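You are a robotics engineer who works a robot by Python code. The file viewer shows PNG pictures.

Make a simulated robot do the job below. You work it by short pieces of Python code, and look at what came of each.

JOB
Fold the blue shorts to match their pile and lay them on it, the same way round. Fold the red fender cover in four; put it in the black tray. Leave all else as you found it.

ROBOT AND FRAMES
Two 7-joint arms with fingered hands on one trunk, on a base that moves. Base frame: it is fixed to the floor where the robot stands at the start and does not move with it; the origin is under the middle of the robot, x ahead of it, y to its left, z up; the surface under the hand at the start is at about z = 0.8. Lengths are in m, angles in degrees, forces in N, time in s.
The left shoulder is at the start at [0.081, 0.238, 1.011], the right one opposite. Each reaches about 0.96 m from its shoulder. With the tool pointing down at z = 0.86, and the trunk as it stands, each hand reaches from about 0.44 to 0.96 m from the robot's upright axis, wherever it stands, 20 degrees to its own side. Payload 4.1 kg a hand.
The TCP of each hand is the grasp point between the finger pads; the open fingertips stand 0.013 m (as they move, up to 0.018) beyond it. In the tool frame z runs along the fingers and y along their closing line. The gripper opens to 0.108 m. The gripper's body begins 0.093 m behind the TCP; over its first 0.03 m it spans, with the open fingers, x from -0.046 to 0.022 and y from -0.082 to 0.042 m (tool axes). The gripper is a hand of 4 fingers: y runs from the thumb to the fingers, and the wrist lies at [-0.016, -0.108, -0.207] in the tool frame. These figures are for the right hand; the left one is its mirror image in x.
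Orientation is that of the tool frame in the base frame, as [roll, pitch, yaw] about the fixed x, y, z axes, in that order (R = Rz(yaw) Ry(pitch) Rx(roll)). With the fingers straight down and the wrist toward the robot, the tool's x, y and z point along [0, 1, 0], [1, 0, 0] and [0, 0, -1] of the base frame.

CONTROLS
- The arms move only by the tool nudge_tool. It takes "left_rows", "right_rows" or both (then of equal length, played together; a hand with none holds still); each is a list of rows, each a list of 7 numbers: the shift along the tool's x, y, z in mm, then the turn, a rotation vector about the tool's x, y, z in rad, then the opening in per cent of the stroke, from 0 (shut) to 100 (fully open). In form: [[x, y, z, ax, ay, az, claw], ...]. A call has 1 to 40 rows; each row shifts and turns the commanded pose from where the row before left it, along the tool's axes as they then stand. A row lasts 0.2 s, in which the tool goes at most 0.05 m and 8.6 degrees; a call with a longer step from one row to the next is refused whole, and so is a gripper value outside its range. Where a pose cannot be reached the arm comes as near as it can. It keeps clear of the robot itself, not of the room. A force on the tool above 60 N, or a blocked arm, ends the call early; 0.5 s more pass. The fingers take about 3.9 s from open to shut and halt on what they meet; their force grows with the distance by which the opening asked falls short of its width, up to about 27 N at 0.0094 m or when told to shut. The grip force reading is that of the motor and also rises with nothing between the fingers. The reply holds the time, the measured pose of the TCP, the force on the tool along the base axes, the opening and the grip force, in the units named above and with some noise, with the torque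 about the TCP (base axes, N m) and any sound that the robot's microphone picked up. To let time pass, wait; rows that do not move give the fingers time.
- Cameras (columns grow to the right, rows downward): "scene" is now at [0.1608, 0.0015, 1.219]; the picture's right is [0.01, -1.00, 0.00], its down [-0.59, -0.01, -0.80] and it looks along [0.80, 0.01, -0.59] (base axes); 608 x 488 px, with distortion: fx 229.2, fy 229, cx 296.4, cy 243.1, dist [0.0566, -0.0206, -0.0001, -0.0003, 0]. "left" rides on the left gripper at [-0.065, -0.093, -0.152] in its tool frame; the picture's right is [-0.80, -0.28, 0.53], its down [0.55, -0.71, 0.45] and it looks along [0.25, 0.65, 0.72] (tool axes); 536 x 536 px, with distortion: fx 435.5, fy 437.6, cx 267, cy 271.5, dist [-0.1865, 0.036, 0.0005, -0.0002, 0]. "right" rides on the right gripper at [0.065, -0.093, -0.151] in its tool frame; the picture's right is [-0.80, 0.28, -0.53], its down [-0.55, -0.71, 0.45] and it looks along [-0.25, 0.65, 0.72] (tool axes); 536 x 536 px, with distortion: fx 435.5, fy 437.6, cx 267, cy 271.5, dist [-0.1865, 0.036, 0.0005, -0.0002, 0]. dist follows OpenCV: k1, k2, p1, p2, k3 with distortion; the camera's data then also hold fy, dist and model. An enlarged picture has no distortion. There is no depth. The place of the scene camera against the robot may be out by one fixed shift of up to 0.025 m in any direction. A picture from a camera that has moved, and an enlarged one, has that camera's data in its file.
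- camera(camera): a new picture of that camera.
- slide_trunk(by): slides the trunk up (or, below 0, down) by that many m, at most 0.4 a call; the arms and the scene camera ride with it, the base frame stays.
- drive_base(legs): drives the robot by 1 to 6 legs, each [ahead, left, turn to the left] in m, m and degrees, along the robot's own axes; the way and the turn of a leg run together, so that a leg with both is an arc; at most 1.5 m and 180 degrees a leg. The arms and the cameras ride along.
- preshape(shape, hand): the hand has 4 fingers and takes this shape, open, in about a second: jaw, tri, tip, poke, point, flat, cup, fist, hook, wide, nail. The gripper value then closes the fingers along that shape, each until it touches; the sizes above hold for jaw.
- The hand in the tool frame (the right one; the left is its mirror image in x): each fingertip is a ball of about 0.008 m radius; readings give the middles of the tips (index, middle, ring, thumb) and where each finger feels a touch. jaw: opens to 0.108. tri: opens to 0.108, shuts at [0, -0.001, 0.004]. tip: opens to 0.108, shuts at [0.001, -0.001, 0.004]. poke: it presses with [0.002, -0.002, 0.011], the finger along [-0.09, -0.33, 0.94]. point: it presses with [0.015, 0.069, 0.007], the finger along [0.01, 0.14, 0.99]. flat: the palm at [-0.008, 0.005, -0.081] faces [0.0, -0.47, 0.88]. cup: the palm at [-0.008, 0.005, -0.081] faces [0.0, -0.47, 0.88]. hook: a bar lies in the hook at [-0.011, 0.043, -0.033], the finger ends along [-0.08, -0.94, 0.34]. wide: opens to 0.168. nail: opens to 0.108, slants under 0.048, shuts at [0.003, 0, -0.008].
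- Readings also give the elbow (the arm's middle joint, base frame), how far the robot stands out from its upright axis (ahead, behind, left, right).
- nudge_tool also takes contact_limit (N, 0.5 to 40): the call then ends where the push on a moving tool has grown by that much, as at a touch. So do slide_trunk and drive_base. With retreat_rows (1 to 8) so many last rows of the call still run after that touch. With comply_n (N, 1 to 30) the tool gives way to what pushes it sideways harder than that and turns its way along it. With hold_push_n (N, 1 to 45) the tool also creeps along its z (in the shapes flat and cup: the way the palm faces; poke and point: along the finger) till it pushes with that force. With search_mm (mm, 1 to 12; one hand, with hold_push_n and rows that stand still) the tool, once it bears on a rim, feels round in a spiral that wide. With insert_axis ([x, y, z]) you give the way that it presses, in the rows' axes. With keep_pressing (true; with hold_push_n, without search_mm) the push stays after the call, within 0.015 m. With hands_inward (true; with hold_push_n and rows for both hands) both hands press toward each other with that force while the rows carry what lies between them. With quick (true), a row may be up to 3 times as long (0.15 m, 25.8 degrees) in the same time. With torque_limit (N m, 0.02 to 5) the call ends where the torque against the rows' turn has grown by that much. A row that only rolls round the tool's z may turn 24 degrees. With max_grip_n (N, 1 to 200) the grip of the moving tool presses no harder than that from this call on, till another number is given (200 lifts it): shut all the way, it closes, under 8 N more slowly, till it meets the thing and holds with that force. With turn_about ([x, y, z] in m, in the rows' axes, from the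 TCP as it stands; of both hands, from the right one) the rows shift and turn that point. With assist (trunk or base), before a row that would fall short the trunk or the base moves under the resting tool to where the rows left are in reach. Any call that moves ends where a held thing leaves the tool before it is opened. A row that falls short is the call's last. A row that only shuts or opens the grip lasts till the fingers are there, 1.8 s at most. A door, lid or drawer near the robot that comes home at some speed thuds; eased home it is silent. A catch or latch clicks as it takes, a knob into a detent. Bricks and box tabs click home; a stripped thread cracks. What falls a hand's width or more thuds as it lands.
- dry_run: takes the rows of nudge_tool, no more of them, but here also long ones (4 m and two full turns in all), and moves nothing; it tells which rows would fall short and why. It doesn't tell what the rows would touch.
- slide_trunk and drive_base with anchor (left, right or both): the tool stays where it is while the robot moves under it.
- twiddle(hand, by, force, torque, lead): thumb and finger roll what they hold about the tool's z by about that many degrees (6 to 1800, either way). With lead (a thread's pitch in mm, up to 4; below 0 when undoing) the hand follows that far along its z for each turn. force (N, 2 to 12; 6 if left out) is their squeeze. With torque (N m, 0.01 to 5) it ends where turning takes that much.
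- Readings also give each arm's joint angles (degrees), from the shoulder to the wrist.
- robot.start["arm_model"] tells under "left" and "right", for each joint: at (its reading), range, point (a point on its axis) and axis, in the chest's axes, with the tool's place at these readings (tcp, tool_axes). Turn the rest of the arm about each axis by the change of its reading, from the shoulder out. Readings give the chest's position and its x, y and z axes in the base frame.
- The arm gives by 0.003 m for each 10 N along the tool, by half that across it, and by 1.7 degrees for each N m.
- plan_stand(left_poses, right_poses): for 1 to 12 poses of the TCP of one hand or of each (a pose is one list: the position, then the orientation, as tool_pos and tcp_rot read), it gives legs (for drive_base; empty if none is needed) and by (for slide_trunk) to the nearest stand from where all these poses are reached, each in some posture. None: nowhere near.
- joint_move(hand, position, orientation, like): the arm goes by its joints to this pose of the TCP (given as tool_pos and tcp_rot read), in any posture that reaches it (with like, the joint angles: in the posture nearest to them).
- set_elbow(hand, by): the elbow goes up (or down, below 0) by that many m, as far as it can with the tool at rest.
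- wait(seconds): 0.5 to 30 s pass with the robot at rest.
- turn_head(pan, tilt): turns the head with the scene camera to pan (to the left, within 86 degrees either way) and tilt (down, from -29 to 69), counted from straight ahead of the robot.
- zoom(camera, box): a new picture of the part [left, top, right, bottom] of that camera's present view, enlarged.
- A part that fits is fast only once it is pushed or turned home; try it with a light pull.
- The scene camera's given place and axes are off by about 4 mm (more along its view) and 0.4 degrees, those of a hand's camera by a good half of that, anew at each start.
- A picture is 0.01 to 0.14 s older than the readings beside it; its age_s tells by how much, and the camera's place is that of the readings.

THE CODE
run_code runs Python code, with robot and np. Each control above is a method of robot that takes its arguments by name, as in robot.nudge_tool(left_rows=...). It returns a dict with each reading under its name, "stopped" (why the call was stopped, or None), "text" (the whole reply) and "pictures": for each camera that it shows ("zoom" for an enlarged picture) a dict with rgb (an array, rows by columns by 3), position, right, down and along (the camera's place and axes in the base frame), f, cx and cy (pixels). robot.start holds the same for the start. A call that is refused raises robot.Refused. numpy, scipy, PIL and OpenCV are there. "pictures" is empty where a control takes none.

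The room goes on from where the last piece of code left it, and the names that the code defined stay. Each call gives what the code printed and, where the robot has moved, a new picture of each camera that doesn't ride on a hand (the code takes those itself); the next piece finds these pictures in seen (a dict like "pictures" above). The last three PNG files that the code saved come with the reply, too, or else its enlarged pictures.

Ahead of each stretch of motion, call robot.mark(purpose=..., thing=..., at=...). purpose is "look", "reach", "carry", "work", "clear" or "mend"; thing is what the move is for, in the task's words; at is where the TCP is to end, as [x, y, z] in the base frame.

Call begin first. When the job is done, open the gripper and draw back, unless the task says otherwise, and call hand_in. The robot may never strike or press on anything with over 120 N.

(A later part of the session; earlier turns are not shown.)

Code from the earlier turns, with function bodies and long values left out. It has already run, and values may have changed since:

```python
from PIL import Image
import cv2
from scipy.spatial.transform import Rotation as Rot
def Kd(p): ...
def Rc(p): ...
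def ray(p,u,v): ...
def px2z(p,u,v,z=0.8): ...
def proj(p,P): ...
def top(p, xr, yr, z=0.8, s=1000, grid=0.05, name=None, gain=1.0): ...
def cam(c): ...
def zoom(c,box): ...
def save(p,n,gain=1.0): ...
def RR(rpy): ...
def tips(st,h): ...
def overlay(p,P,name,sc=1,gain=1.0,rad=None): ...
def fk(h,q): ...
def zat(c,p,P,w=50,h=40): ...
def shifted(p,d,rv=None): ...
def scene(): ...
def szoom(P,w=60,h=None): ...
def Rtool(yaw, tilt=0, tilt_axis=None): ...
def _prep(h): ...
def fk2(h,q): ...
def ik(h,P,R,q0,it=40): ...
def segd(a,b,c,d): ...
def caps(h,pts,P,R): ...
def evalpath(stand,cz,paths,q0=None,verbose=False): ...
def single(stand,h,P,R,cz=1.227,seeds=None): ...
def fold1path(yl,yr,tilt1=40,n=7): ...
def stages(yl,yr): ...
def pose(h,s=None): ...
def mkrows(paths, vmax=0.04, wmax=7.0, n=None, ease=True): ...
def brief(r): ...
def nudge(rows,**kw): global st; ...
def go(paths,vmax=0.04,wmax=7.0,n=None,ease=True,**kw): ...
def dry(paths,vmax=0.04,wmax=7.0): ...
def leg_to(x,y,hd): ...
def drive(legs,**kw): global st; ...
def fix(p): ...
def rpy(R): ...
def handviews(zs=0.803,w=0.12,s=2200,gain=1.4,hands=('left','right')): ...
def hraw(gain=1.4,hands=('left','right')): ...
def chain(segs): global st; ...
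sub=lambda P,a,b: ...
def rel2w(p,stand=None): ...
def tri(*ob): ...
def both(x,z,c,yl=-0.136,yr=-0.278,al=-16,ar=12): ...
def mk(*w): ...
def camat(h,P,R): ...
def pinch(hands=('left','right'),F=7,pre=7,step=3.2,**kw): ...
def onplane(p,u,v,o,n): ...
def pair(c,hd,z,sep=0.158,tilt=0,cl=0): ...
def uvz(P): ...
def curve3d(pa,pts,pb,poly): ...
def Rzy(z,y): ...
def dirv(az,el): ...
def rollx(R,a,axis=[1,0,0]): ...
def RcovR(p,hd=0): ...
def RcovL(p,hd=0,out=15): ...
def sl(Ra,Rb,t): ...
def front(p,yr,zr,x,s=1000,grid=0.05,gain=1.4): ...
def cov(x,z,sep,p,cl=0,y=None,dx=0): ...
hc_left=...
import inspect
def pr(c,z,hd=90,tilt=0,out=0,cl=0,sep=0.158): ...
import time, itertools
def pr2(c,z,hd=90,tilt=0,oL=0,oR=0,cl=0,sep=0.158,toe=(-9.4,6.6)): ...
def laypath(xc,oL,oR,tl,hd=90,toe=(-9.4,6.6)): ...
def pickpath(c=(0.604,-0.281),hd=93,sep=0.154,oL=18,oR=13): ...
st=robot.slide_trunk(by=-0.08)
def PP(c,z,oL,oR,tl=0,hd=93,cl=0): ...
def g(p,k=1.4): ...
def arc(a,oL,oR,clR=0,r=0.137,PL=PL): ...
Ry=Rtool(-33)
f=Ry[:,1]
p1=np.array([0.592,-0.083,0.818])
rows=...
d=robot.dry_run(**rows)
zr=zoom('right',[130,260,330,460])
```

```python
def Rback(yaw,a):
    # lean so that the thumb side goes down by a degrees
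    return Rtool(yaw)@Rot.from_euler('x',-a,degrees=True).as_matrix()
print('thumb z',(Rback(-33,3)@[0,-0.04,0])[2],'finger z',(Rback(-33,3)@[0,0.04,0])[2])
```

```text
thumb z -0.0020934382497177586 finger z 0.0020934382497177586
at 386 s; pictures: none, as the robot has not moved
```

```python
p0=pose('right')[0].copy(); f=Rtool(-33)[:,1]
p1=p0-0.019*f; p1[2]=0.823
rows=chain([({'right':[(np.r_[p0[:2],0.819]-0.008*f,Rtool(-33),22),(p1,Rback(-33,2.5),58)]},dict(n=11,ease=False))])
nudge(rows)
T0=np.array(st['right_ft_torque']); F0=np.array(st['right_force'])
nudge({'right_rows':[[0,0,0,0,0,0,58]]*9},hold_push_n=7,keep_pressing=True)
T1=np.array(st['right_ft_torque']); F1=np.array(st['right_force'])
R=pose('right')[1]; print('dT tool',R.T@(T1-T0),'dF',F1-F0); print(st['right_fingertips']); print(np.round(tips(st,'right'),4))
handviews(0.804,hands=('right',),w=0.11,s=3500)
```

```text
t 389.2 stopped None base [0.0345, -0.1993, -0.6] chest z 1.1498
  left [0.5999, 0.1218, 0.9787] [179.9, 0.3, 70.3] F [-0.5, 0.1, 1.0] w 0.0477 g 0.1 q [87.6, 94.0, -96.9, 133.1, 62.1, -41.8, 53.4] elb [0.244, 0.385, 1.269]
  right [0.5607, -0.0452, 0.8198] [178.0, -0.1, 56.9] F [-1.3, -0.6, 0.1] w 0.0515 g 0.0 q [87.0, 3.8, -94.2, 97.4, 58.2, -103.5, 146.3] elb [0.487, -0.327, 1.113]
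  extra: ["right joints allow a turn about the tool's z of: [40.0, -190.0]"]
t 391.4 stopped None base [0.0345, -0.1993, -0.6] chest z 1.1498
  left [0.5996, 0.1217, 0.9788] [179.8, 0.3, 70.3] F [-0.5, 0.1, 0.9] w 0.0477 g 0.0 q [87.6, 94.0, -96.9, 133.1, 62.1, -41.8, 53.4] elb [0.244, 0.385, 1.269]
  right [0.561, -0.0453, 0.8146] [177.3, -0.1, 57.0] F [-0.3, -1.1, 7.1] w 0.0627 g 0.0 q [86.6, 3.3, -94.9, 96.8, 57.5, -103.5, 146.4] elb [0.486, -0.325, 1.109]
  extra: ['left_mean force: [-0.55, 0.19, 0.91]', 'right_mean force: [-0.71, -0.28, 4.67]', 'right_still pressing with: 7', 'right_touch: [-, -, -, [-0.0005, -0.0437, 0.013]]', "right joints allow a turn about the tool's z of: [40.0, -190.0]"]
dT tool [ 0.0873092  -0.15014648  0.20330553] dF [ 1.  -0.5  7. ]
[[0.0096, 0.0385, 0.005], [-0.0091, 0.0386, 0.0037], [-0.0283, 0.0388, 0.001], [-0.004, -0.0388, 0.0037]]
[[ 0.5987 -0.0583  0.8114]
 [ 0.5885 -0.074   0.8127]
 [ 0.5781 -0.0902  0.8154]
 [ 0.5265 -0.0276  0.8091]]
at 391 s; pictures: scene, h.png, ht.png
```

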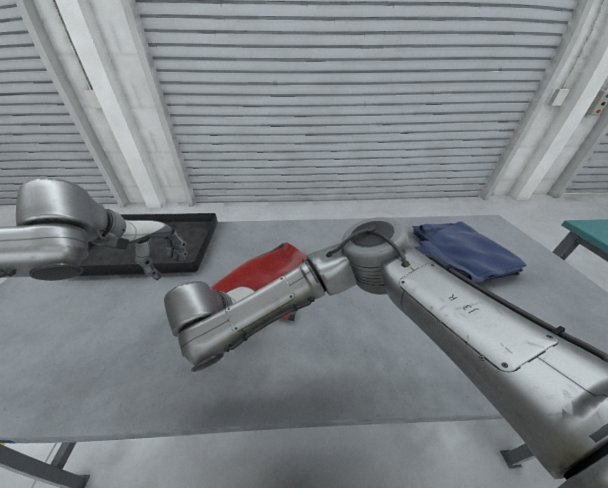

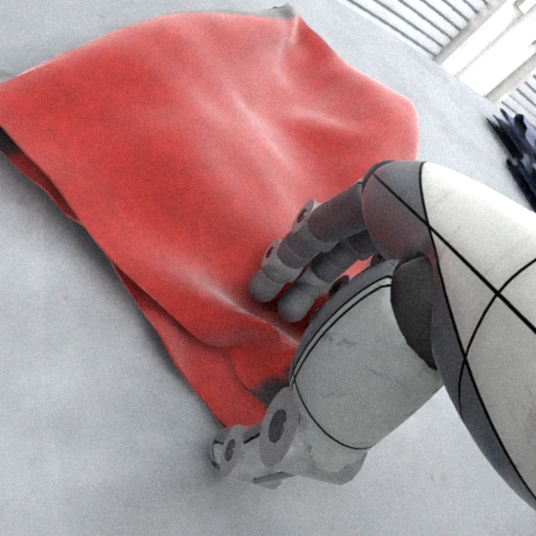

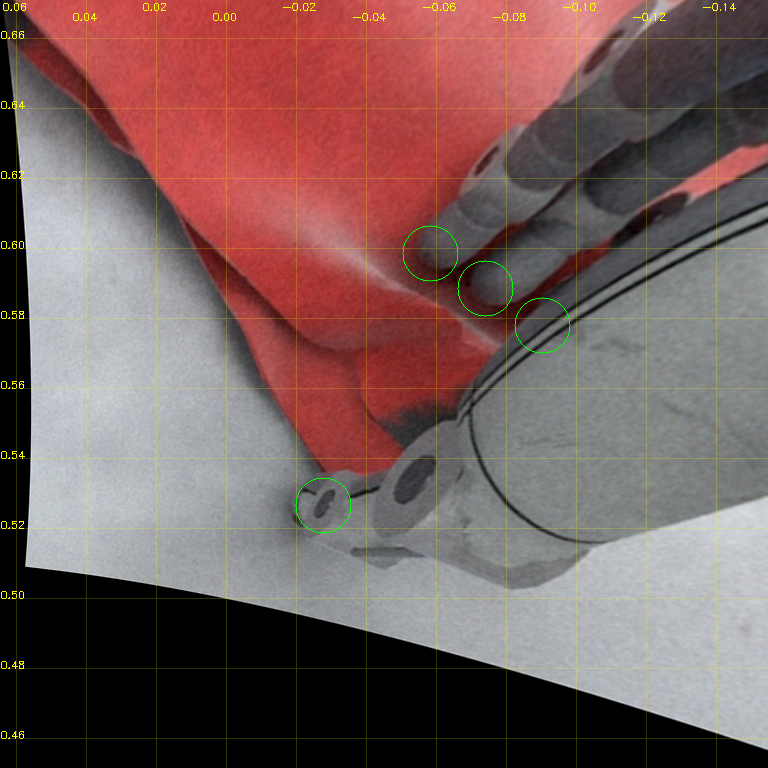

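```python
def closerows(c0,tilt0,shift=0.0,off=3.0,cap=7.0,step=3.0,pre=0):
    n=int(np.ceil(c0/step)); cs=np.linspace(c0,0,n+1)[1:]; rows=[[0,0,0,0,0,0,float(c0)]]*pre; a0=tilt0
    for c in cs:
        dmm=16+c*1.06
        a=max(tilt0,min(cap,np.degrees(np.arcsin(off/dmm)))); dy=shift*1000/n
        rows.append([0,dy*np.cos(np.radians(a0)),dy*np.sin(np.radians(a0)),-np.radians(a-a0),0,0,float(c)]); a0=a
    return [[float(x) for x in r] for r in rows+[[0,0,0,0,0,0,0]]*2]
nudge({'right_rows':closerows(58,2.5,0.016,pre=1)},hold_push_n=7,max_grip_n=20)
print(st['right_fingertips'])
handviews(0.804,hands=('right',),w=0.11,s=3500)
zr=zoom('right',[130,260,330,460]); save(zr,'a.png',1.7)
```

```text
t 397.3 stopped None base [0.0345, -0.1993, -0.6] chest z 1.1499
  left [0.5995, 0.1218, 0.979] [179.8, 0.3, 70.3] F [-0.4, 0.6, 0.7] w 0.0477 g 0.1 q [87.6, 94.0, -96.9, 133.1, 62.1, -41.8, 53.4] elb [0.244, 0.385, 1.269]
  right [0.5742, -0.0538, 0.8141] [173.1, -0.2, 57.1] F [-0.7, 1.3, 8.9] w 0.0102 g 20.0 q [87.0, 3.0, -97.1, 95.9, 55.3, -104.7, 146.5] elb [0.486, -0.322, 1.11]
  extra: ['left_mean force: [-0.46, 0.69, 0.88]', 'right_mean force: [-0.74, 1.14, 7.44]', "right joints allow a turn about the tool's z of: [40.0, -190.0]"]
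[[0.0073, 0.0136, 0.0042], [-0.0096, 0.0136, 0.0044], [-0.0278, 0.0093, 0.0013], [0.0019, -0.0054, 0.0013]]
at 397 s; pictures: scene, h.png, ht.png, a.png
```

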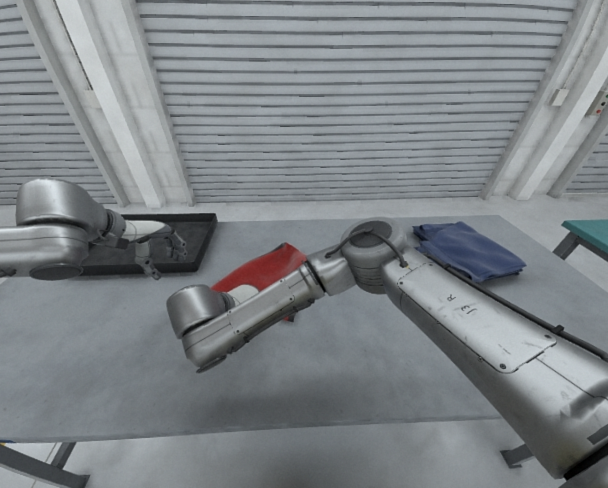

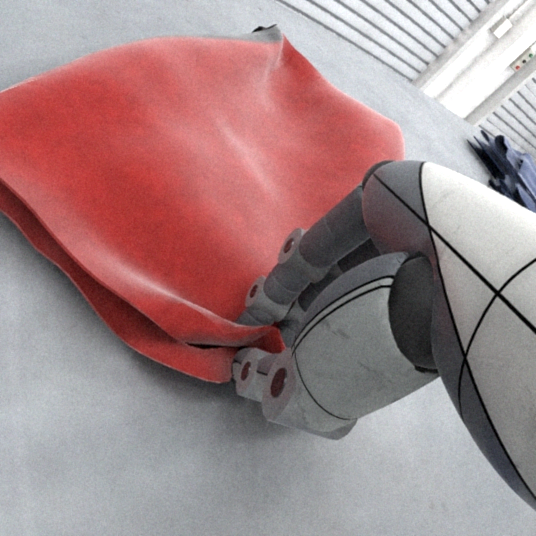

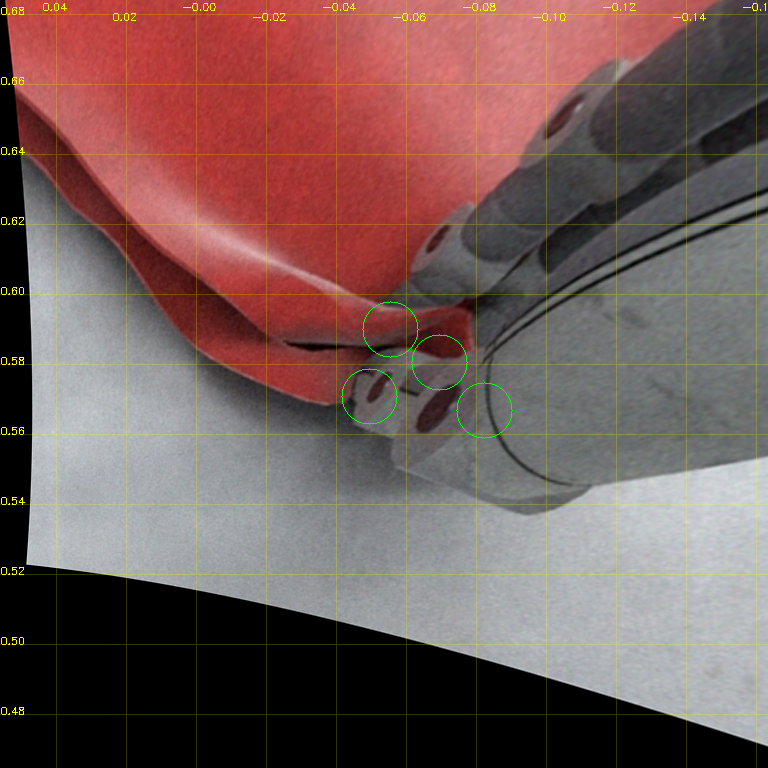

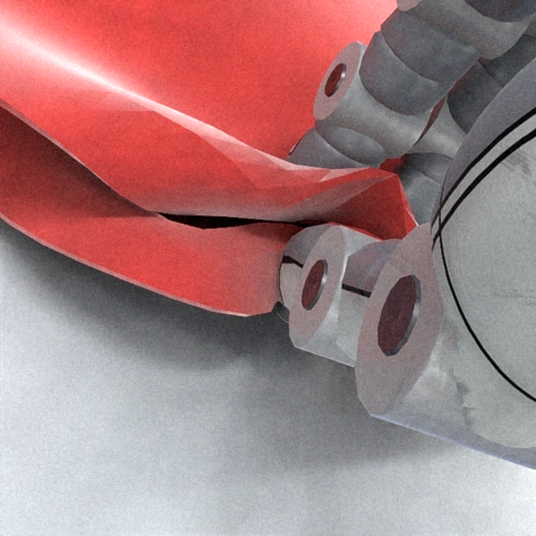

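```python
robot.mark(purpose='mend',thing='red fender cover',at=[0.545,-0.105,0.865])
P={'right':[(np.array([0.568,-0.062,0.85]),Rback(-30,4),0),(np.array([0.545,-0.105,0.868]),Rtool(-22),0)]}
rows=mkrows(P,vmax=0.014); d=robot.dry_run(**rows); print(d['text'][:300])
if 'every row is in reach' in d['text']:
    nudge(rows); print(st['right_fingertips']); hraw()
    zr=zoom('right',[130,260,330,460]); save(zr,'a.png',1.7)
```

```text
every row is in reach
right fingertips at the last pose, as now bent (base frame): [[0.56, -0.103, 0.862], [0.554, -0.12, 0.862], [0.544, -0.135, 0.865], [0.541, -0.102, 0.865]]
t 399.6 stopped None base [0.0345, -0.1993, -0.6] chest z 1.1507
  left [0.5999, 0.122, 0.9787] [179.9, 0.3, 70.3] F [-0.1, -0.1, 1.0] w 0.0477 g 0.1 q [87.2, 94.0, -96.6, 133.1, 62.0, -41.8, 53.4] elb [0.244, 0.385, 1.269]
  right [0.5453, -0.1056, 0.8656] [-179.8, 0.6, 67.9] F [-1.3, -0.7, 1.1] w 0.0061 g 19.8 q [91.3, 17.2, -94.7, 116.4, 58.3, -99.2, 142.0] elb [0.505, -0.402, 1.168]
  extra: ["right joints allow a turn about the tool's z of: [40.0, -210.0]"]
[[0.0081, 0.0123, 0.0045], [-0.0092, 0.0126, 0.0047], [-0.0287, 0.0067, 0.0008], [0.0019, -0.0054, 0.0013]]
at 400 s; pictures: scene, h.png, a.png
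```

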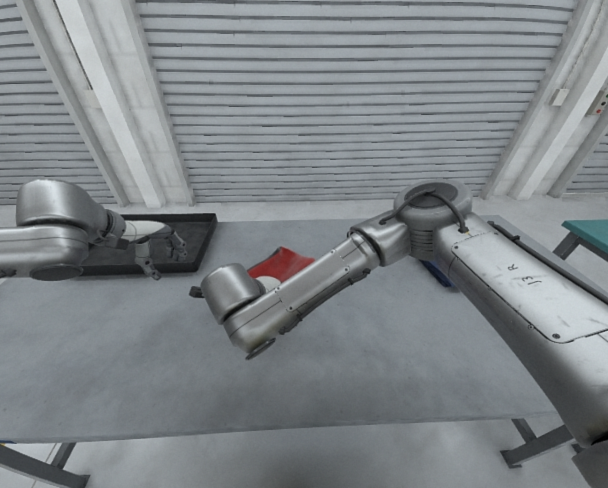

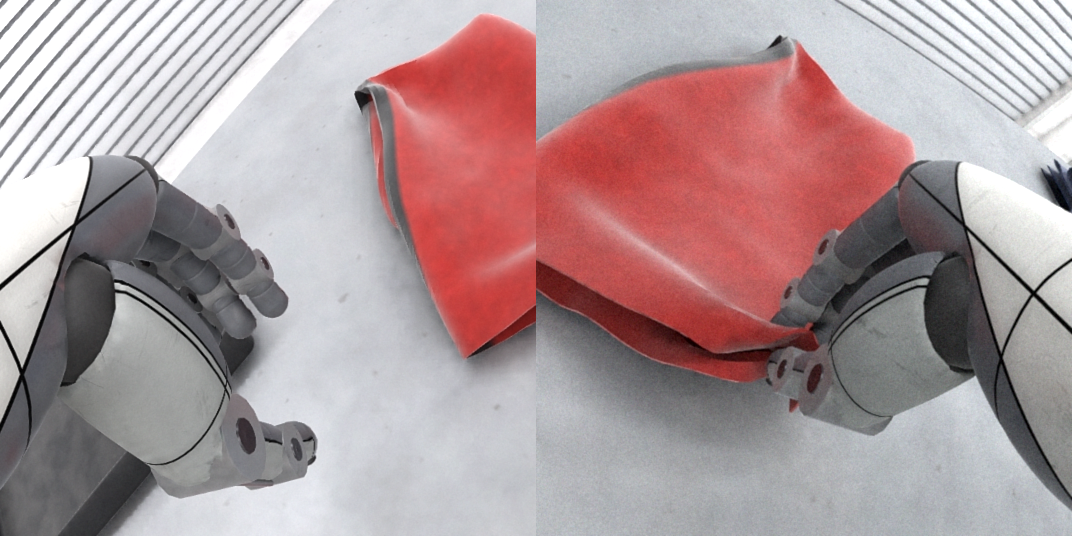

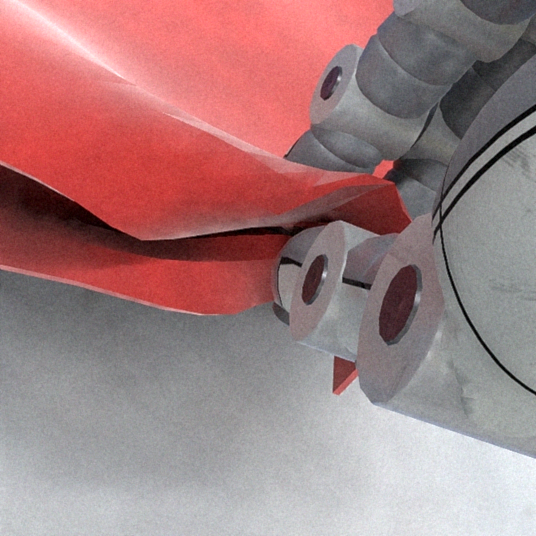

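```python
for zz in (0.805,0.82,0.835): print(zz,px2z(hc_left,467,357,zz).round(3),px2z(hc_left,440,320,zz).round(3),px2z(hc_left,412,250,zz).round(3), np.linalg.norm(px2z(hc_left,467,357,zz)-pose('right')[0]).round(3))
zl=zoom('left',[380,220,536,400]); save(zl,'a.png',1.5)
```

```text
0.805 [0.593 0.046 0.805] [0.629 0.036 0.805] [ 0.69  -0.     0.805] 0.171
0.82 [0.589 0.049 0.82 ] [0.622 0.038 0.82 ] [0.681 0.004 0.82 ] 0.167
0.835 [0.584 0.051 0.835] [0.616 0.041 0.835] [0.671 0.008 0.835] 0.164
at 400 s; pictures: a.png
```

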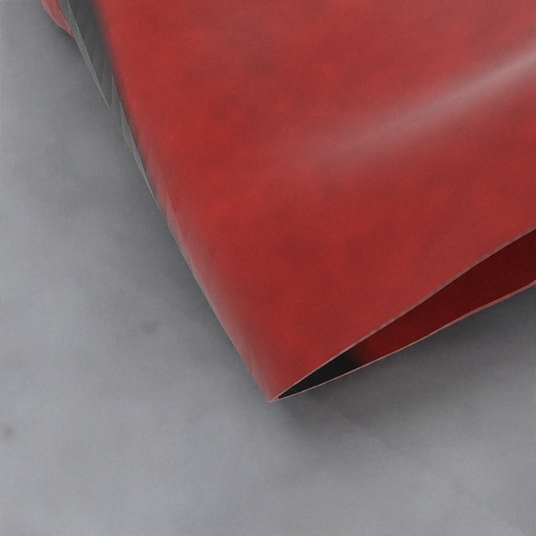

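```python
def Rlean(yaw,back=0,side=0):
    # side>0: fingertips toward the hand's right (wrist to the left)
    return Rtool(yaw)@Rot.from_euler('x',-back,degrees=True).as_matrix()@Rot.from_euler('y',-side,degrees=True).as_matrix()
print(Rlean(0,0,5)[:,2])
P={'left':[(np.array([0.607,0.055,0.91]),Rlean(-30,1,2),55),(np.array([0.606,0.022,0.858]),Rlean(-32,2.5,3),55)],
   'right':[(np.array([0.543,-0.108,0.85]),Rlean(-20,0,-3),0),(np.array([0.541,-0.11,0.83]),Rlean(-18,0,-5),0)]}
rows=mkrows(P,vmax=0.025); d=robot.dry_run(**rows); print(d['text'][:500])
if 'every row is in reach' in d['text']:
    robot.mark(purpose='reach',thing='red fender cover',at=[0.606,0.022,0.815])
    nudge(rows); handviews(0.808,w=0.11,s=2500)
```

```text
[ 0.         -0.08715574 -0.9961947 ]
every row is in reach
left fingertips at the last pose, as now bent (base frame): [[0.628, -0.005, 0.856], [0.638, 0.011, 0.855], [0.647, 0.026, 0.858], [0.58, 0.04, 0.854]]
right fingertips at the last pose, as now bent (base frame): [[0.555, -0.105, 0.827], [0.55, -0.122, 0.825], [0.539, -0.138, 0.826], [0.537, -0.106, 0.829]]
t 402.7 stopped None base [0.0345, -0.1993, -0.6] chest z 1.1498
  left [0.6055, 0.02, 0.8583] [177.7, 3.0, 57.6] F [-0.8, 0.6, 0.4] w 0.0582 g 0.1 q [70.9, 77.4, -96.0, 127.6, 36.8, -33.3, 63.7] elb [0.329, 0.359, 1.186]
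  right [0.5413, -0.1101, 0.8297] [179.9, -5.1, 71.7] F [-1.3, 0.1, 1.1] w 0.0061 g 20.3 q [87.3, 19.3, -100.0, 119.4, 46.8, -93.9, 144.6] elb [0.505, -0.425, 1.142]
  extra: ["left joints allow a turn about the tool's z of: [20.0, -50.0]", "right joints allow a turn about the tool's z of: [40.0, -260.0]"]
at 403 s; pictures: scene, h.png, ht.png
```

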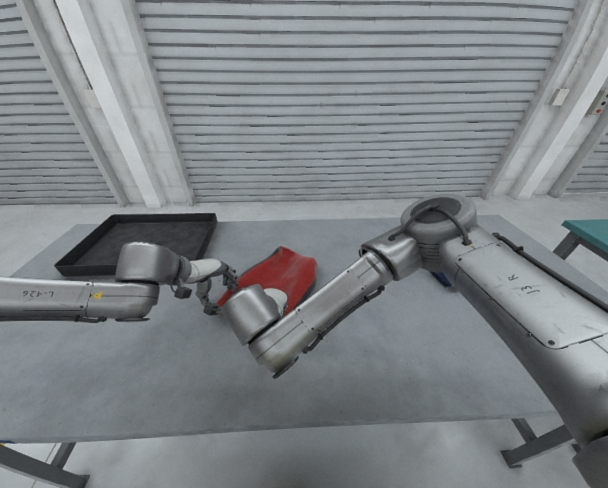

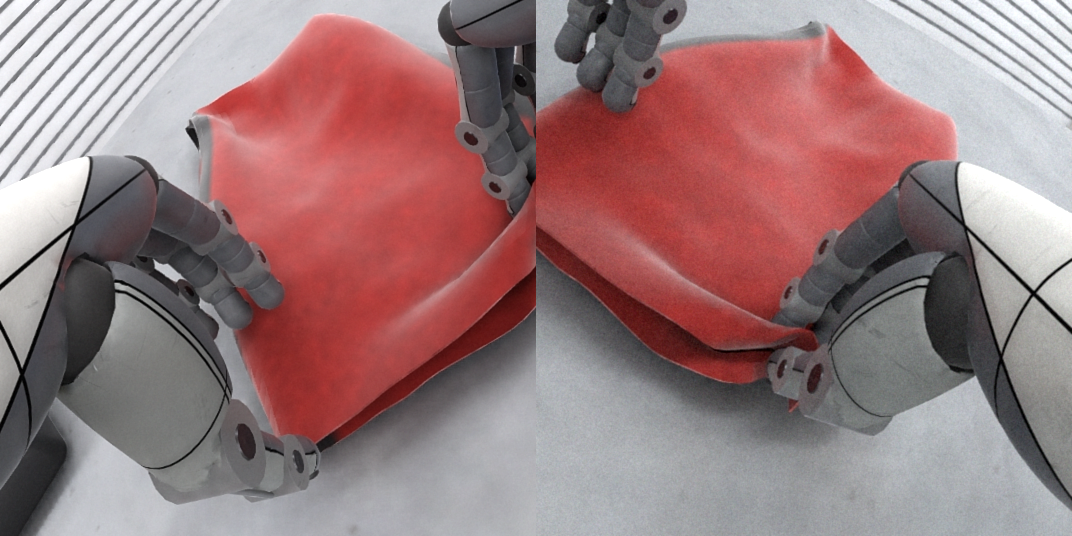

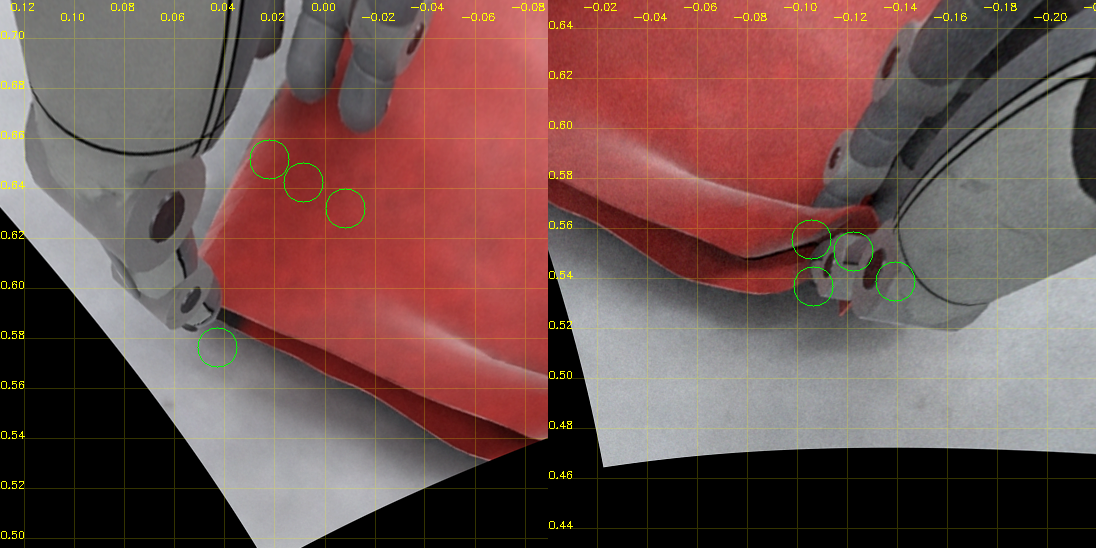

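```python
go({'left':[(np.array([0.605,0.021,0.824]),Rlean(-31,2.5,3),55)]},n=4)
robot.mark(purpose='work',thing='red fender cover',at=[0.607,0.02,0.814])
nudge({'left_rows':closerows(55,2.5,0.004,pre=8)},hold_push_n=7,max_grip_n=18)
print(st['left_fingertips'])
hraw()
zl=zoom('left',[206,260,406,460]); save(zl,'a.png',1.7)
```

```text
rows 4
t 404.0 stopped None base [0.0345, -0.1993, -0.6] chest z 1.1498
  left [0.6055, 0.0212, 0.824] [177.5, 3.0, 59.1] F [-0.6, 0.6, 1.1] w 0.0582 g 0.0 q [64.6, 75.0, -93.9, 125.0, 30.0, -33.6, 67.3] elb [0.331, 0.359, 1.156]
  right [0.5413, -0.1101, 0.8298] [179.9, -5.1, 71.7] F [-1.3, 0.1, 1.1] w 0.0061 g 20.1 q [87.3, 19.3, -100.0, 119.4, 46.8, -93.9, 144.6] elb [0.505, -0.425, 1.142]
  extra: ["left joints allow a turn about the tool's z of: [40.0, -40.0]"]
t 410.3 stopped None base [0.0345, -0.1993, -0.6] chest z 1.1498
  left [0.6095, 0.0176, 0.8111] [172.8, 2.8, 58.8] F [0.7, -0.6, 8.1] w 0.007 g 18.0 q [56.9, 74.0, -89.0, 123.1, 19.8, -31.7, 71.2] elb [0.321, 0.364, 1.126]
  right [0.5411, -0.1103, 0.8299] [179.9, -5.1, 71.7] F [-1.0, 0.0, 1.0] w 0.0061 g 19.9 q [87.3, 19.3, -100.0, 119.3, 46.8, -93.9, 144.6] elb [0.505, -0.425, 1.141]
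  extra: ['left_mean force: [0.5, -0.46, 8.02]', 'right_mean force: [-0.92, 0.05, 0.99]', "left joints allow a turn about the tool's z of: [270.0, -40.0]"]
[[-0.0077, 0.0102, 0.0036], [0.01, 0.0103, 0.0032], [0.027, 0.007, -0.0007], [-0.0016, -0.002, 0.0003]]
at 410 s; pictures: scene, h.png, a.png
```

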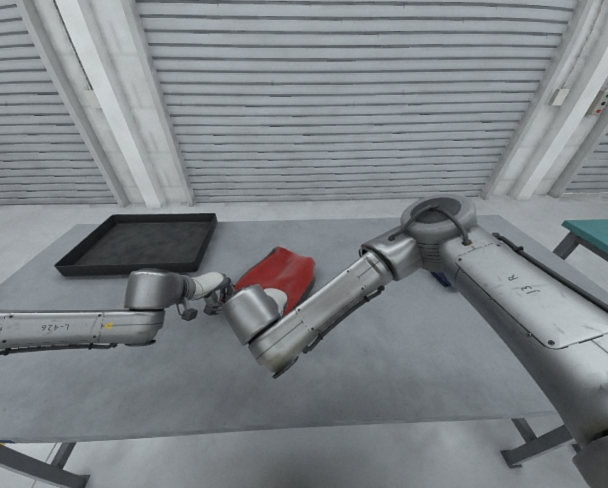

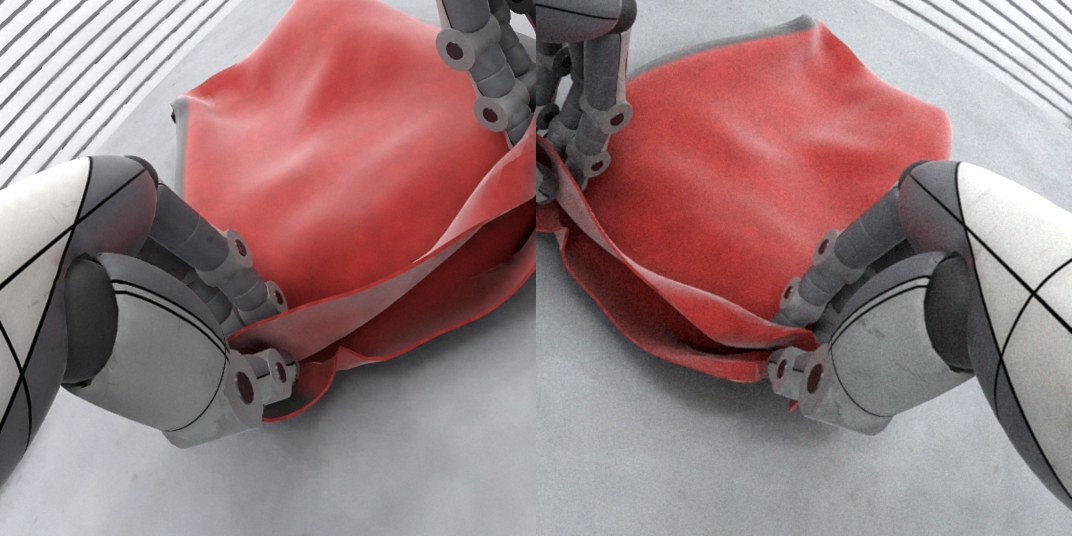

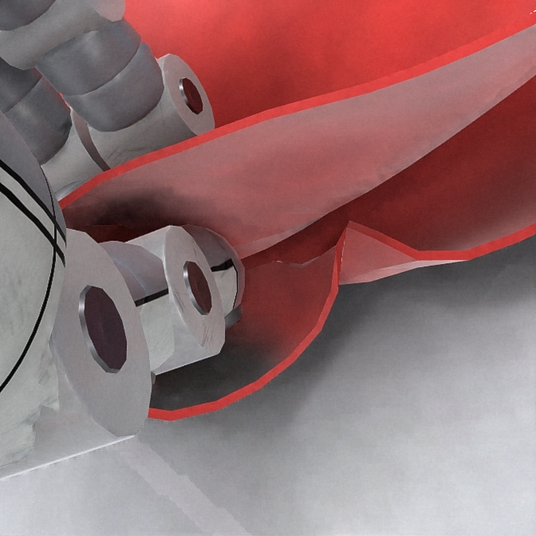

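```python
SEP=0.147
def QQ(c,z,hd=0,tilt=0,cl=0,sep=None,toe=(-6.5,7.5),side=4):
    return pr2(c,z,hd,tilt,side,-side,cl=cl,sep=sep or SEP,toe=toe)
L,R=QQ((0.6,-0.2),1.0,0,20); print(L[1][:,2].round(2),R[1][:,2].round(2))
def ev(stand,cz,W,verbose=False,q0=None):
    return {k:round(float(v),3) for k,v in evalpath(stand,cz,{'left':[w[0][:2] for w in W],'right':[w[1][:2] for w in W]},q0=q0,verbose=verbose).items()}
for cz in (1.25,1.33,1.40):
    for tl in (20,35,50):
        W=[QQ((0.60,-0.12),1.1,-12,tl/3),QQ((0.62,-0.18),1.3,0,tl*2/3),QQ((0.60,-0.2),1.48,0,tl)]
        W2=[QQ((0.52,-0.2),1.46,0,tl),QQ((0.66,-0.2),1.30,0,tl*.8),QQ((0.80,-0.2),1.14,0,20),QQ((0.64,-0.2),0.98,0,20),QQ((0.50,-0.2),0.83,0,25)]
        print(cz,tl,ev((0.0345,-0.2,0),cz,W),ev((0.0345,-0.2,0),cz,W2,q0=evalpath.q))
```

```text
[ 0.34 -0.07 -0.94] [ 0.34  0.07 -0.94]
1.25 20 {'err': 0.0, 'lim': 0.894, 'aa': 0.002, 'body': 0.211} {'err': 0.0, 'lim': 0.815, 'aa': 0.002, 'body': 0.101}
1.25 35 {'err': 0.0, 'lim': 0.918, 'aa': 0.002, 'body': 0.195} {'err': 0.0, 'lim': 0.956, 'aa': 0.002, 'body': 0.101}
1.25 50 {'err': 0.0, 'lim': 0.966, 'aa': 0.002, 'body': 0.182} {'err': 0.074, 'lim': 0.984, 'aa': 0.002, 'body': 0.101}
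1.33 20 {'err': 0.0, 'lim': 0.896, 'aa': 0.002, 'body': 0.211} {'err': 0.0, 'lim': 0.968, 'aa': 0.002, 'body': 0.101}
1.33 35 {'err': 0.0, 'lim': 0.956, 'aa': 0.002, 'body': 0.195} {'err': 0.097, 'lim': 0.984, 'aa': 0.002, 'body': 0.101}
1.33 50 {'err': 0.006, 'lim': 0.984, 'aa': 0.002, 'body': 0.181} {'err': 0.181, 'lim': 0.984, 'aa': 0.002, 'body': 0.101}
1.4 20 {'err': 0.0, 'lim': 0.916, 'aa': 0.002, 'body': 0.211} {'err': 0.081, 'lim': 0.984, 'aa': 0.002, 'body': 0.101}
1.4 35 {'err': 0.0, 'lim': 0.984, 'aa': 0.002, 'body': 0.195} {'err': 0.185, 'lim': 0.984, 'aa': 0.002, 'body': 0.101}
1.4 50 {'err': 0.043, 'lim': 0.984, 'aa': 0.002, 'body': 0.175} {'err': 0.18, 'lim': 0.99, 'aa': 0.002, 'body': 0.101}
at 410 s; pictures: none, as the robot has not moved
```

```python
robot.mark(purpose='work',thing='red fender cover',at=[0.62,-0.27,1.49])
st=robot.slide_trunk(by=0.10); brief(st)
W=[QQ((0.60,-0.085),1.04,-18,3),QQ((0.64,-0.15),1.22,-6,12)]
P={'left':[w[0] for w in W],'right':[w[1] for w in W]}
rows=mkrows(P,vmax=0.025); d=robot.dry_run(**rows); print(d['text'][:200])
if 'every row is in reach' in d['text'] and st['left_grip_width']>0.0005:
    nudge(rows); print(st['left_fingertips'],st['right_fingertips']); hraw()
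```

```text
t 412.1 stopped None base [0.0345, -0.1993, -0.6] chest z 1.249
  left [0.609, 0.0181, 0.9073] [172.9, 2.9, 58.7] F [0.2, 0.5, 1.8] w 0.0042 g 18.2 q [56.6, 74.0, -89.0, 123.1, 19.4, -31.6, 71.4] elb [0.32, 0.364, 1.224]
  right [0.5415, -0.1101, 0.9289] [-180.0, -5.1, 71.7] F [-1.5, -1.3, 0.3] w 0.0061 g 20.1 q [87.4, 19.3, -100.1, 119.4, 46.9, -93.9, 144.6] elb [0.506, -0.425, 1.241]
every row is in reach
left fingertips at the last pose, as now bent (base frame): [[0.656, -0.088, 1.22], [0.658, -0.069, 1.219], [0.658, -0.052, 1.221], [0.645, -0.078, 1.22]]
right fingertips at the
t 416.4 stopped None base [0.0345, -0.1993, -0.6] chest z 1.2497
  left [0.648, -0.0772, 1.2206] [167.7, 2.4, 77.1] F [-0.8, 0.1, 0.1] w 0.0042 g 17.7 q [97.3, 70.7, -81.0, 132.2, 56.9, -65.4, 83.6] elb [0.376, 0.297, 1.393]
  right [0.6316, -0.2238, 1.2203] [167.5, -2.5, 92.3] F [-0.1, -0.2, -0.3] w 0.0061 g 19.6 q [106.7, 53.1, -85.9, 129.7, 57.3, -80.2, 105.2] elb [0.435, -0.593, 1.427]
  extra: ["left joints allow a turn about the tool's z of: [230.0, -50.0]", "right joints allow a turn about the tool's z of: [70.0, -250.0]"]
[[-0.0092, 0.0101, 0.0045], [0.0101, 0.0082, 0.0029], [0.0272, 0.0056, -0.0006], [-0.0019, -0.0024, -0.0002]] [[0.0086, 0.012, 0.0044], [-0.0092, 0.0126, 0.0047], [-0.0287, 0.0067, 0.0008], [0.0019, -0.0054, 0.0013]]
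at 417 s; pictures: scene, h.png
```

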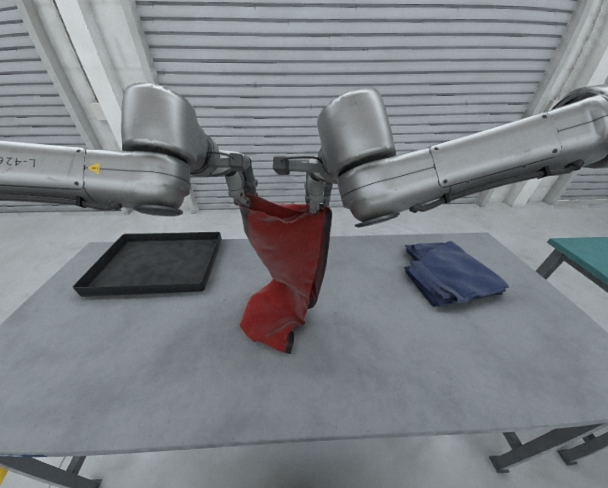

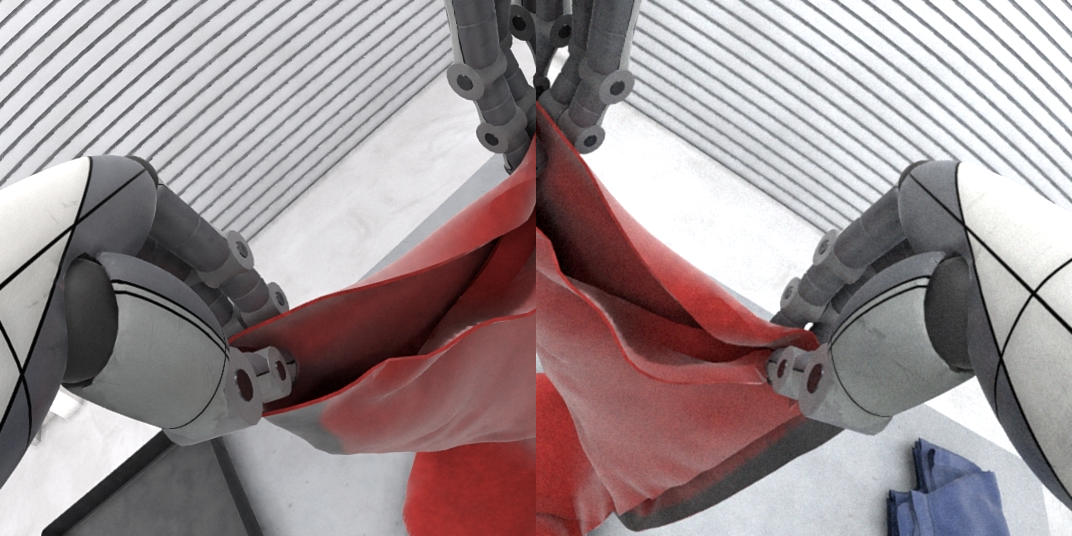

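```python
W=[QQ((0.64,-0.19),1.36,-1,17),QQ((0.62,-0.2),1.50,0,20)]
P={'left':[w[0] for w in W],'right':[w[1] for w in W]}
rows=mkrows(P,vmax=0.025); d=robot.dry_run(**rows); print(d['text'][:200])
if 'every row is in reach' in d['text']:
    nudge(rows); hraw()
    za=szoom([0.62,-0.2,1.1],200,160)
    Image.fromarray(np.clip(za['rgb']*1.5,0,255).astype(np.uint8)).resize((1216,976),Image.BICUBIC).save('a.png')
```

```text
every row is in reach
left fingertips at the last pose, as now bent (base frame): [[0.628, -0.136, 1.5], [0.629, -0.116, 1.5], [0.627, -0.099, 1.501], [0.617, -0.127, 1.5]]
right fingertips at the las
t 421.1 stopped None base [0.0345, -0.1993, -0.6] chest z 1.2506
  left [0.6189, -0.1247, 1.5003] [159.8, 1.7, 82.3] F [-0.1, 0.2, -0.5] w 0.0042 g 18.1 q [124.5, 63.1, -70.1, 112.4, 81.6, -83.0, 74.7] elb [0.353, 0.221, 1.522]
  right [0.6188, -0.2729, 1.5001] [159.6, -1.2, 98.2] F [-0.8, -0.3, -0.6] w 0.0061 g 20.6 q [126.8, 63.2, -73.3, 112.3, 82.3, -80.4, 74.4] elb [0.342, -0.62, 1.53]
  extra: ["left joints allow a turn about the tool's z of: [140.0, -50.0]", "right joints allow a turn about the tool's z of: [50.0, -140.0]"]
at 422 s; pictures: scene, h.png, a.png
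```

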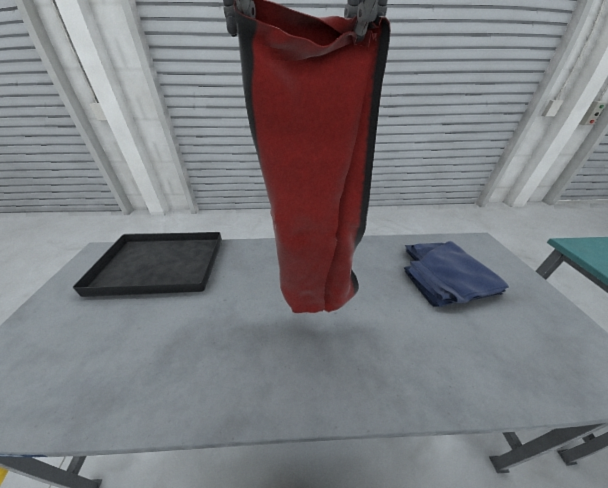

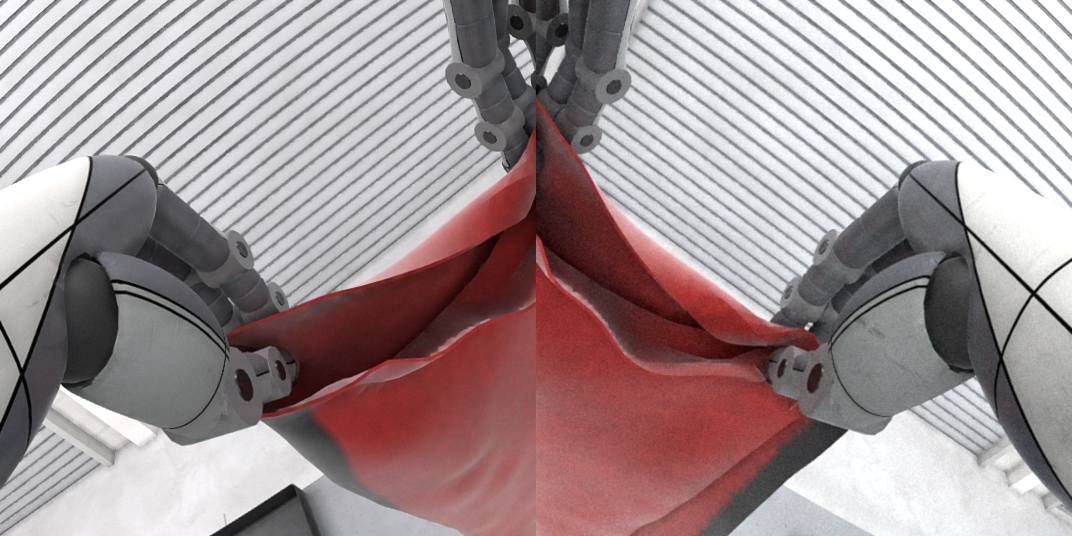

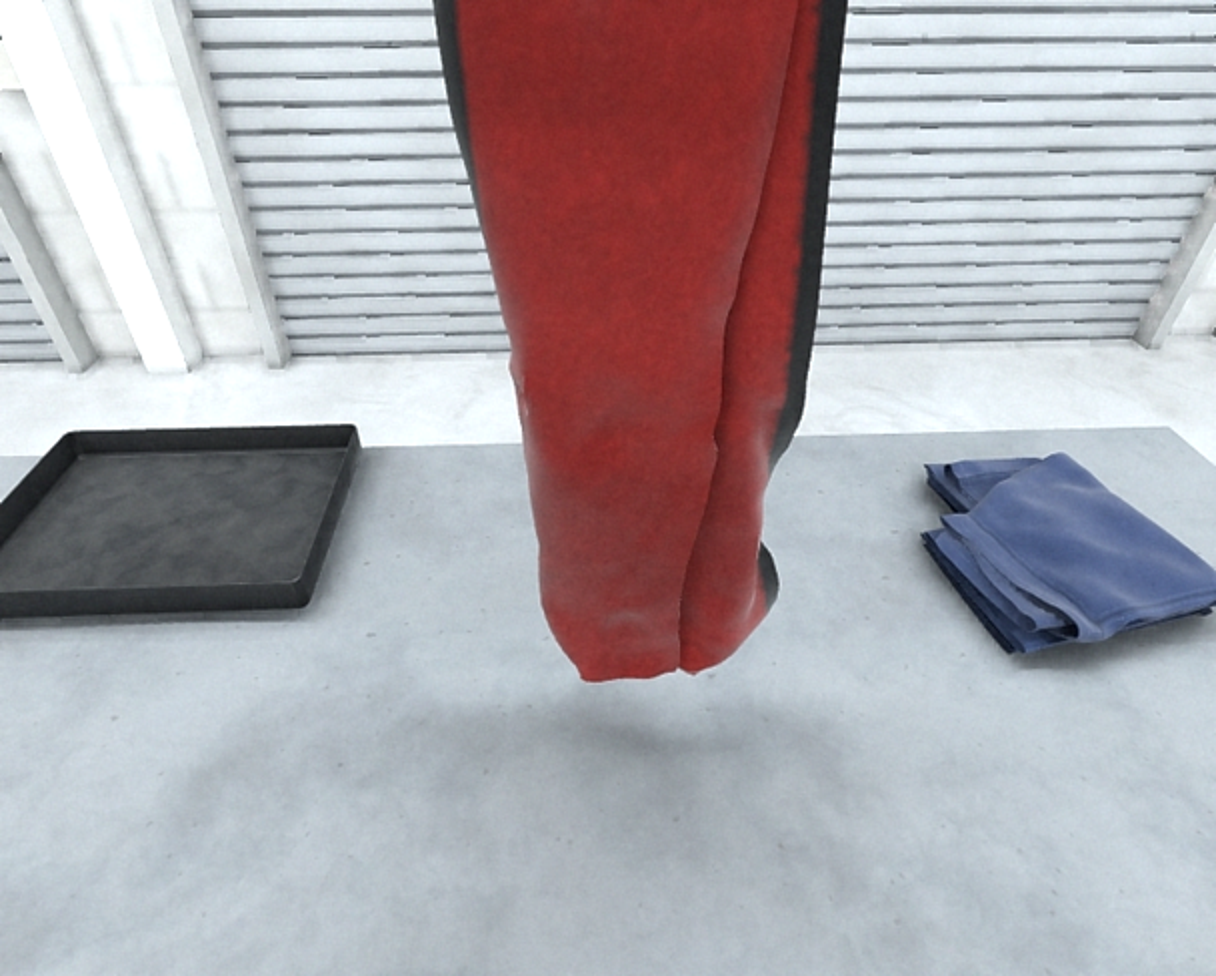

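```python
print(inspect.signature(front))
p=szoom([0.62,-0.2,1.25],250,200)
s=1200; ys=0.0-(np.arange(int(0.4*s))+.5)/s; zs=1.55-(np.arange(int(0.78*s))+.5)/s
ZZ,YY=np.meshgrid(zs,ys,indexing='ij')
ims=[]
p0=scene()
for x in (0.62,):
    uv=proj(p0,np.stack([np.full(ZZ.size,x),YY.ravel(),ZZ.ravel()],1)).reshape(*ZZ.shape,2).astype(np.float32)
    im=np.clip(cv2.remap(p0['rgb'],uv[...,0],uv[...,1],cv2.INTER_CUBIC)*1.7,0,255).astype(np.uint8)
    for z_ in np.arange(0.8,1.55,0.05):
        r=int((1.55-z_)*s); cv2.line(im,(0,r),(im.shape[1],r),(255,255,0),1); cv2.putText(im,'%.2f'%z_,(0,r),0,0.4,(0,0,255),1)
    for y_ in np.arange(-0.4,0.01,0.05):
        c=int(-y_*s); cv2.line(im,(c,0),(c,im.shape[0]),(255,255,0),1); cv2.putText(im,'%.2f'%y_,(c-15,im.shape[0]-5),0,0.4,(0,0,255),1)
    ims.append(im)
Image.fromarray(np.hstack(ims)).save('a.png')
z=szoom([0.62,-0.2,0.95],70,56); save(z,'b.png',1.7)
```

```text
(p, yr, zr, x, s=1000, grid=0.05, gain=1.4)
at 424 s; pictures: a.png, b.png
```

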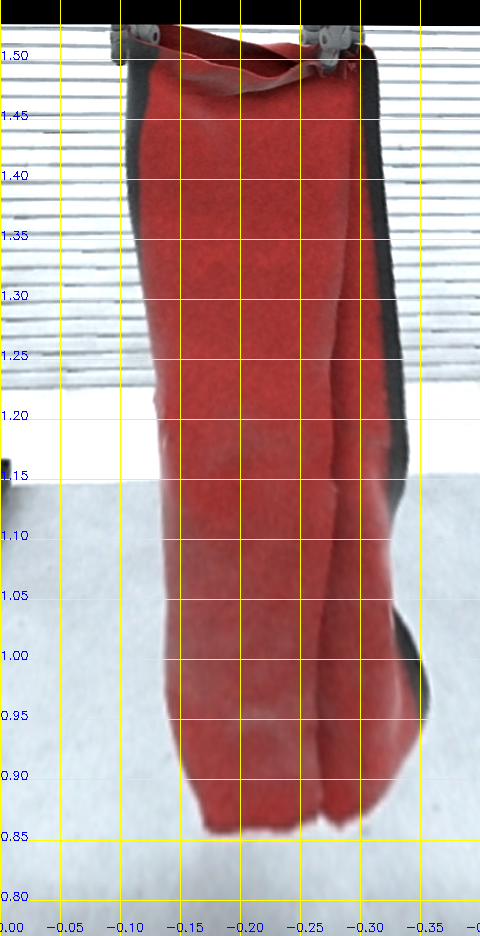

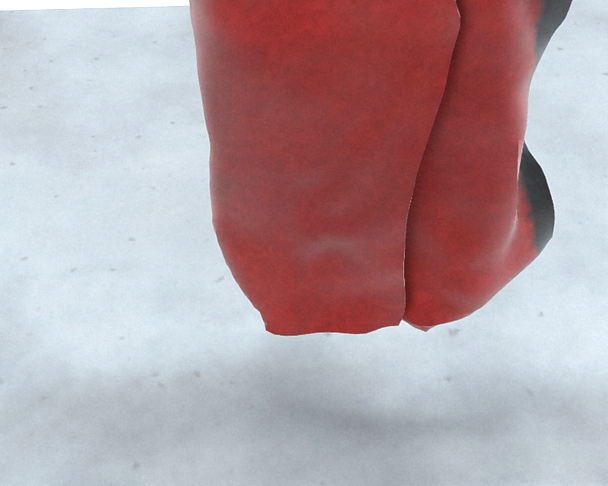

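```python
def line(c0,az,s): return np.array(c0)+s*np.array([np.cos(np.radians(az)),np.sin(np.radians(az))])
res=[]
for az in (-40,-30,20,30,40):
  for x0 in (0.45,0.48):
    for bx in (0.03,0.08,0.13):
      for dy in (0.0,0.1,0.2,0.3):
        for bh in (0,):
          c0=(x0,-0.2-np.sign(az)*0.2); stand=(bx,c0[1]+np.sign(az)*dy,bh)
          W=[QQ(line(c0,az,-0.0),1.49,az,15),QQ(line(c0,az,0.2),1.28,az,15),QQ(line(c0,az,0.42),1.04,az,15),QQ(line(c0,az,0.61),0.84,az,22)]
          a=ev(stand,1.22,W)
          W2=[QQ(line(c0,az,0.03),0.9,az,0),QQ(line(c0,az,0.03),0.815,az,-5)]
          b=ev(stand,1.22,W2)
          if a['err']<0.01 and b['err']<0.01: print(az,c0,stand,a,b)
```

```text
20 (0.45, np.float64(-0.4)) (0.13, np.float64(-0.10000000000000003), 0) {'err': 0.0, 'lim': 0.948, 'aa': 0.002, 'body': 0.181} {'err': 0.0, 'lim': 0.972, 'aa': 0.002, 'body': 0.095}
at 424 s; pictures: none, as the robot has not moved
```

```python
rng=np.random.default_rng(0); res=[]; t0=time.time()
def lay_W(c0,az):
    return [QQ(line(c0,az,0.60),1.46,az,25),QQ(line(c0,az,0.45),1.30,az,22),QQ(line(c0,az,0.3),1.14,az,20),QQ(line(c0,az,0.15),0.98,az,18),QQ(line(c0,az,0.0),0.83,az,18)]
def fold_W(c0,az):
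    return [QQ(line(c0,az,0.58),0.9,az,5),QQ(line(c0,az,0.58),0.815,az,0),QQ(line(c0,az,0.48),1.0,az,5),QQ(line(c0,az,0.30),1.09,az,10),QQ(line(c0,az,0.12),0.98,az,15),QQ(line(c0,az,0.0),0.835,az,18)]
while time.time()-t0<50:
    az=rng.uniform(-90,90); x0=rng.uniform(0.43,0.6)
    if x0+0.62*np.cos(np.radians(az))+0.12*abs(np.sin(np.radians(az)))>1.05 or x0-0.12*abs(np.sin(np.radians(az)))<0.38: continue
    c0=(x0,0.0); stand=(rng.uniform(-0.05,0.15),rng.uniform(-0.5,0.5),az-np.sign(az)*rng.uniform(-10,55))
    dn=np.hypot(x0-stand[0],stand[1]); cf=line(c0,az,0.6); df=np.hypot(cf[0]-stand[0],cf[1]-stand[1])
    if dn<0.38 or df>0.95: continue
    b=ev(stand,1.17,fold_W(c0,az))
    if b['err']>0.005: continue
    a=ev(stand,1.27,lay_W(c0,az))
    res.append((round(az),round(x0,3),np.round(stand,2).tolist(),a,b))
print(len(res))
res.sort(key=lambda r:max(r[3]['lim'],r[4]['lim'])+20*r[3]['err']-2*min(r[3]['aa'],r[4]['aa'],0.002))
for r in res[:25]: print(r)
```

```text
0
at 424 s; pictures: none, as the robot has not moved
```

```python
W=[QQ((0.90,-0.2),1.50,0,28),QQ((1.02,-0.2),1.485,0,35)]
W2=[QQ((0.96,-0.2),1.42,0,32),QQ((0.80,-0.2),1.26,0,25),QQ((0.64,-0.2),1.09,0,16)]
print(ev((0.15,-0.2,0),1.25,W+W2,verbose=False))
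robot.mark(purpose='mend',thing='red fender cover',at=[0.42,-0.27,0.83])
drive([leg_to(0.15,-0.2,0)])
rows=chain([({'left':[w[0] for w in W],'right':[w[1] for w in W]},dict(vmax=0.025))]); d=robot.dry_run(**rows); print(d['text'][:300])
if 'every row is in reach' in d['text']:
    nudge(rows)
    z=szoom([1.0,-0.2,0.95],70,56); save(z,'b.png',1.7)
```

```text
{'err': 0.133, 'lim': 0.984, 'aa': 0.002, 'body': 0.158}
t 425.8 stopped None base [0.1428, -0.197, 0.1] chest z 1.2506
  left [0.7324, -0.1188, 1.5004] [159.6, 1.7, 82.9] F [0.7, -0.6, 1.2] w 0.0042 g 18.7 q [124.5, 63.1, -70.1, 112.6, 81.4, -83.0, 74.9] elb [0.463, 0.225, 1.522]
  right [0.7337, -0.2667, 1.5009] [159.6, -1.2, 99.4] F [-0.7, -0.5, -0.5] w 0.0061 g 20.2 q [126.7, 63.3, -73.1, 112.3, 82.5, -80.2, 73.9] elb [0.462, -0.617, 1.53]
every row is in reach
left fingertips at the last pose, as now bent (base frame): [[1.03, -0.137, 1.487], [1.029, -0.117, 1.487], [1.028, -0.1, 1.488], [1.019, -0.128, 1.484]]
right fingertips at the last pose, as now bent (base frame): [[1.032, -0.264, 1.487], [1.034, -0.281, 1.488], [1.031, -0.301
t 429.6 stopped None base [0.1427, -0.197, 0.1] chest z 1.2506
  left [1.0207, -0.1267, 1.4843] [145.2, -0.6, 82.2] F [0.4, -0.2, 1.8] w 0.0029 g 18.5 q [112.1, 40.8, -78.0, 65.8, 58.7, -53.3, 55.7] elb [0.569, 0.111, 1.452]
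  right [1.0209, -0.2738, 1.4842] [144.9, 0.8, 98.2] F [-0.3, -0.2, 0.1] w 0.0061 g 19.3 q [112.7, 42.7, -80.2, 67.5, 59.3, -52.0, 56.7] elb [0.568, -0.515, 1.456]
  extra: ["left joints allow a turn about the tool's z of: [50.0, -30.0]", "right joints allow a turn about the tool's z of: [40.0, -50.0]"]
at 430 s; pictures: scene, b.png
```

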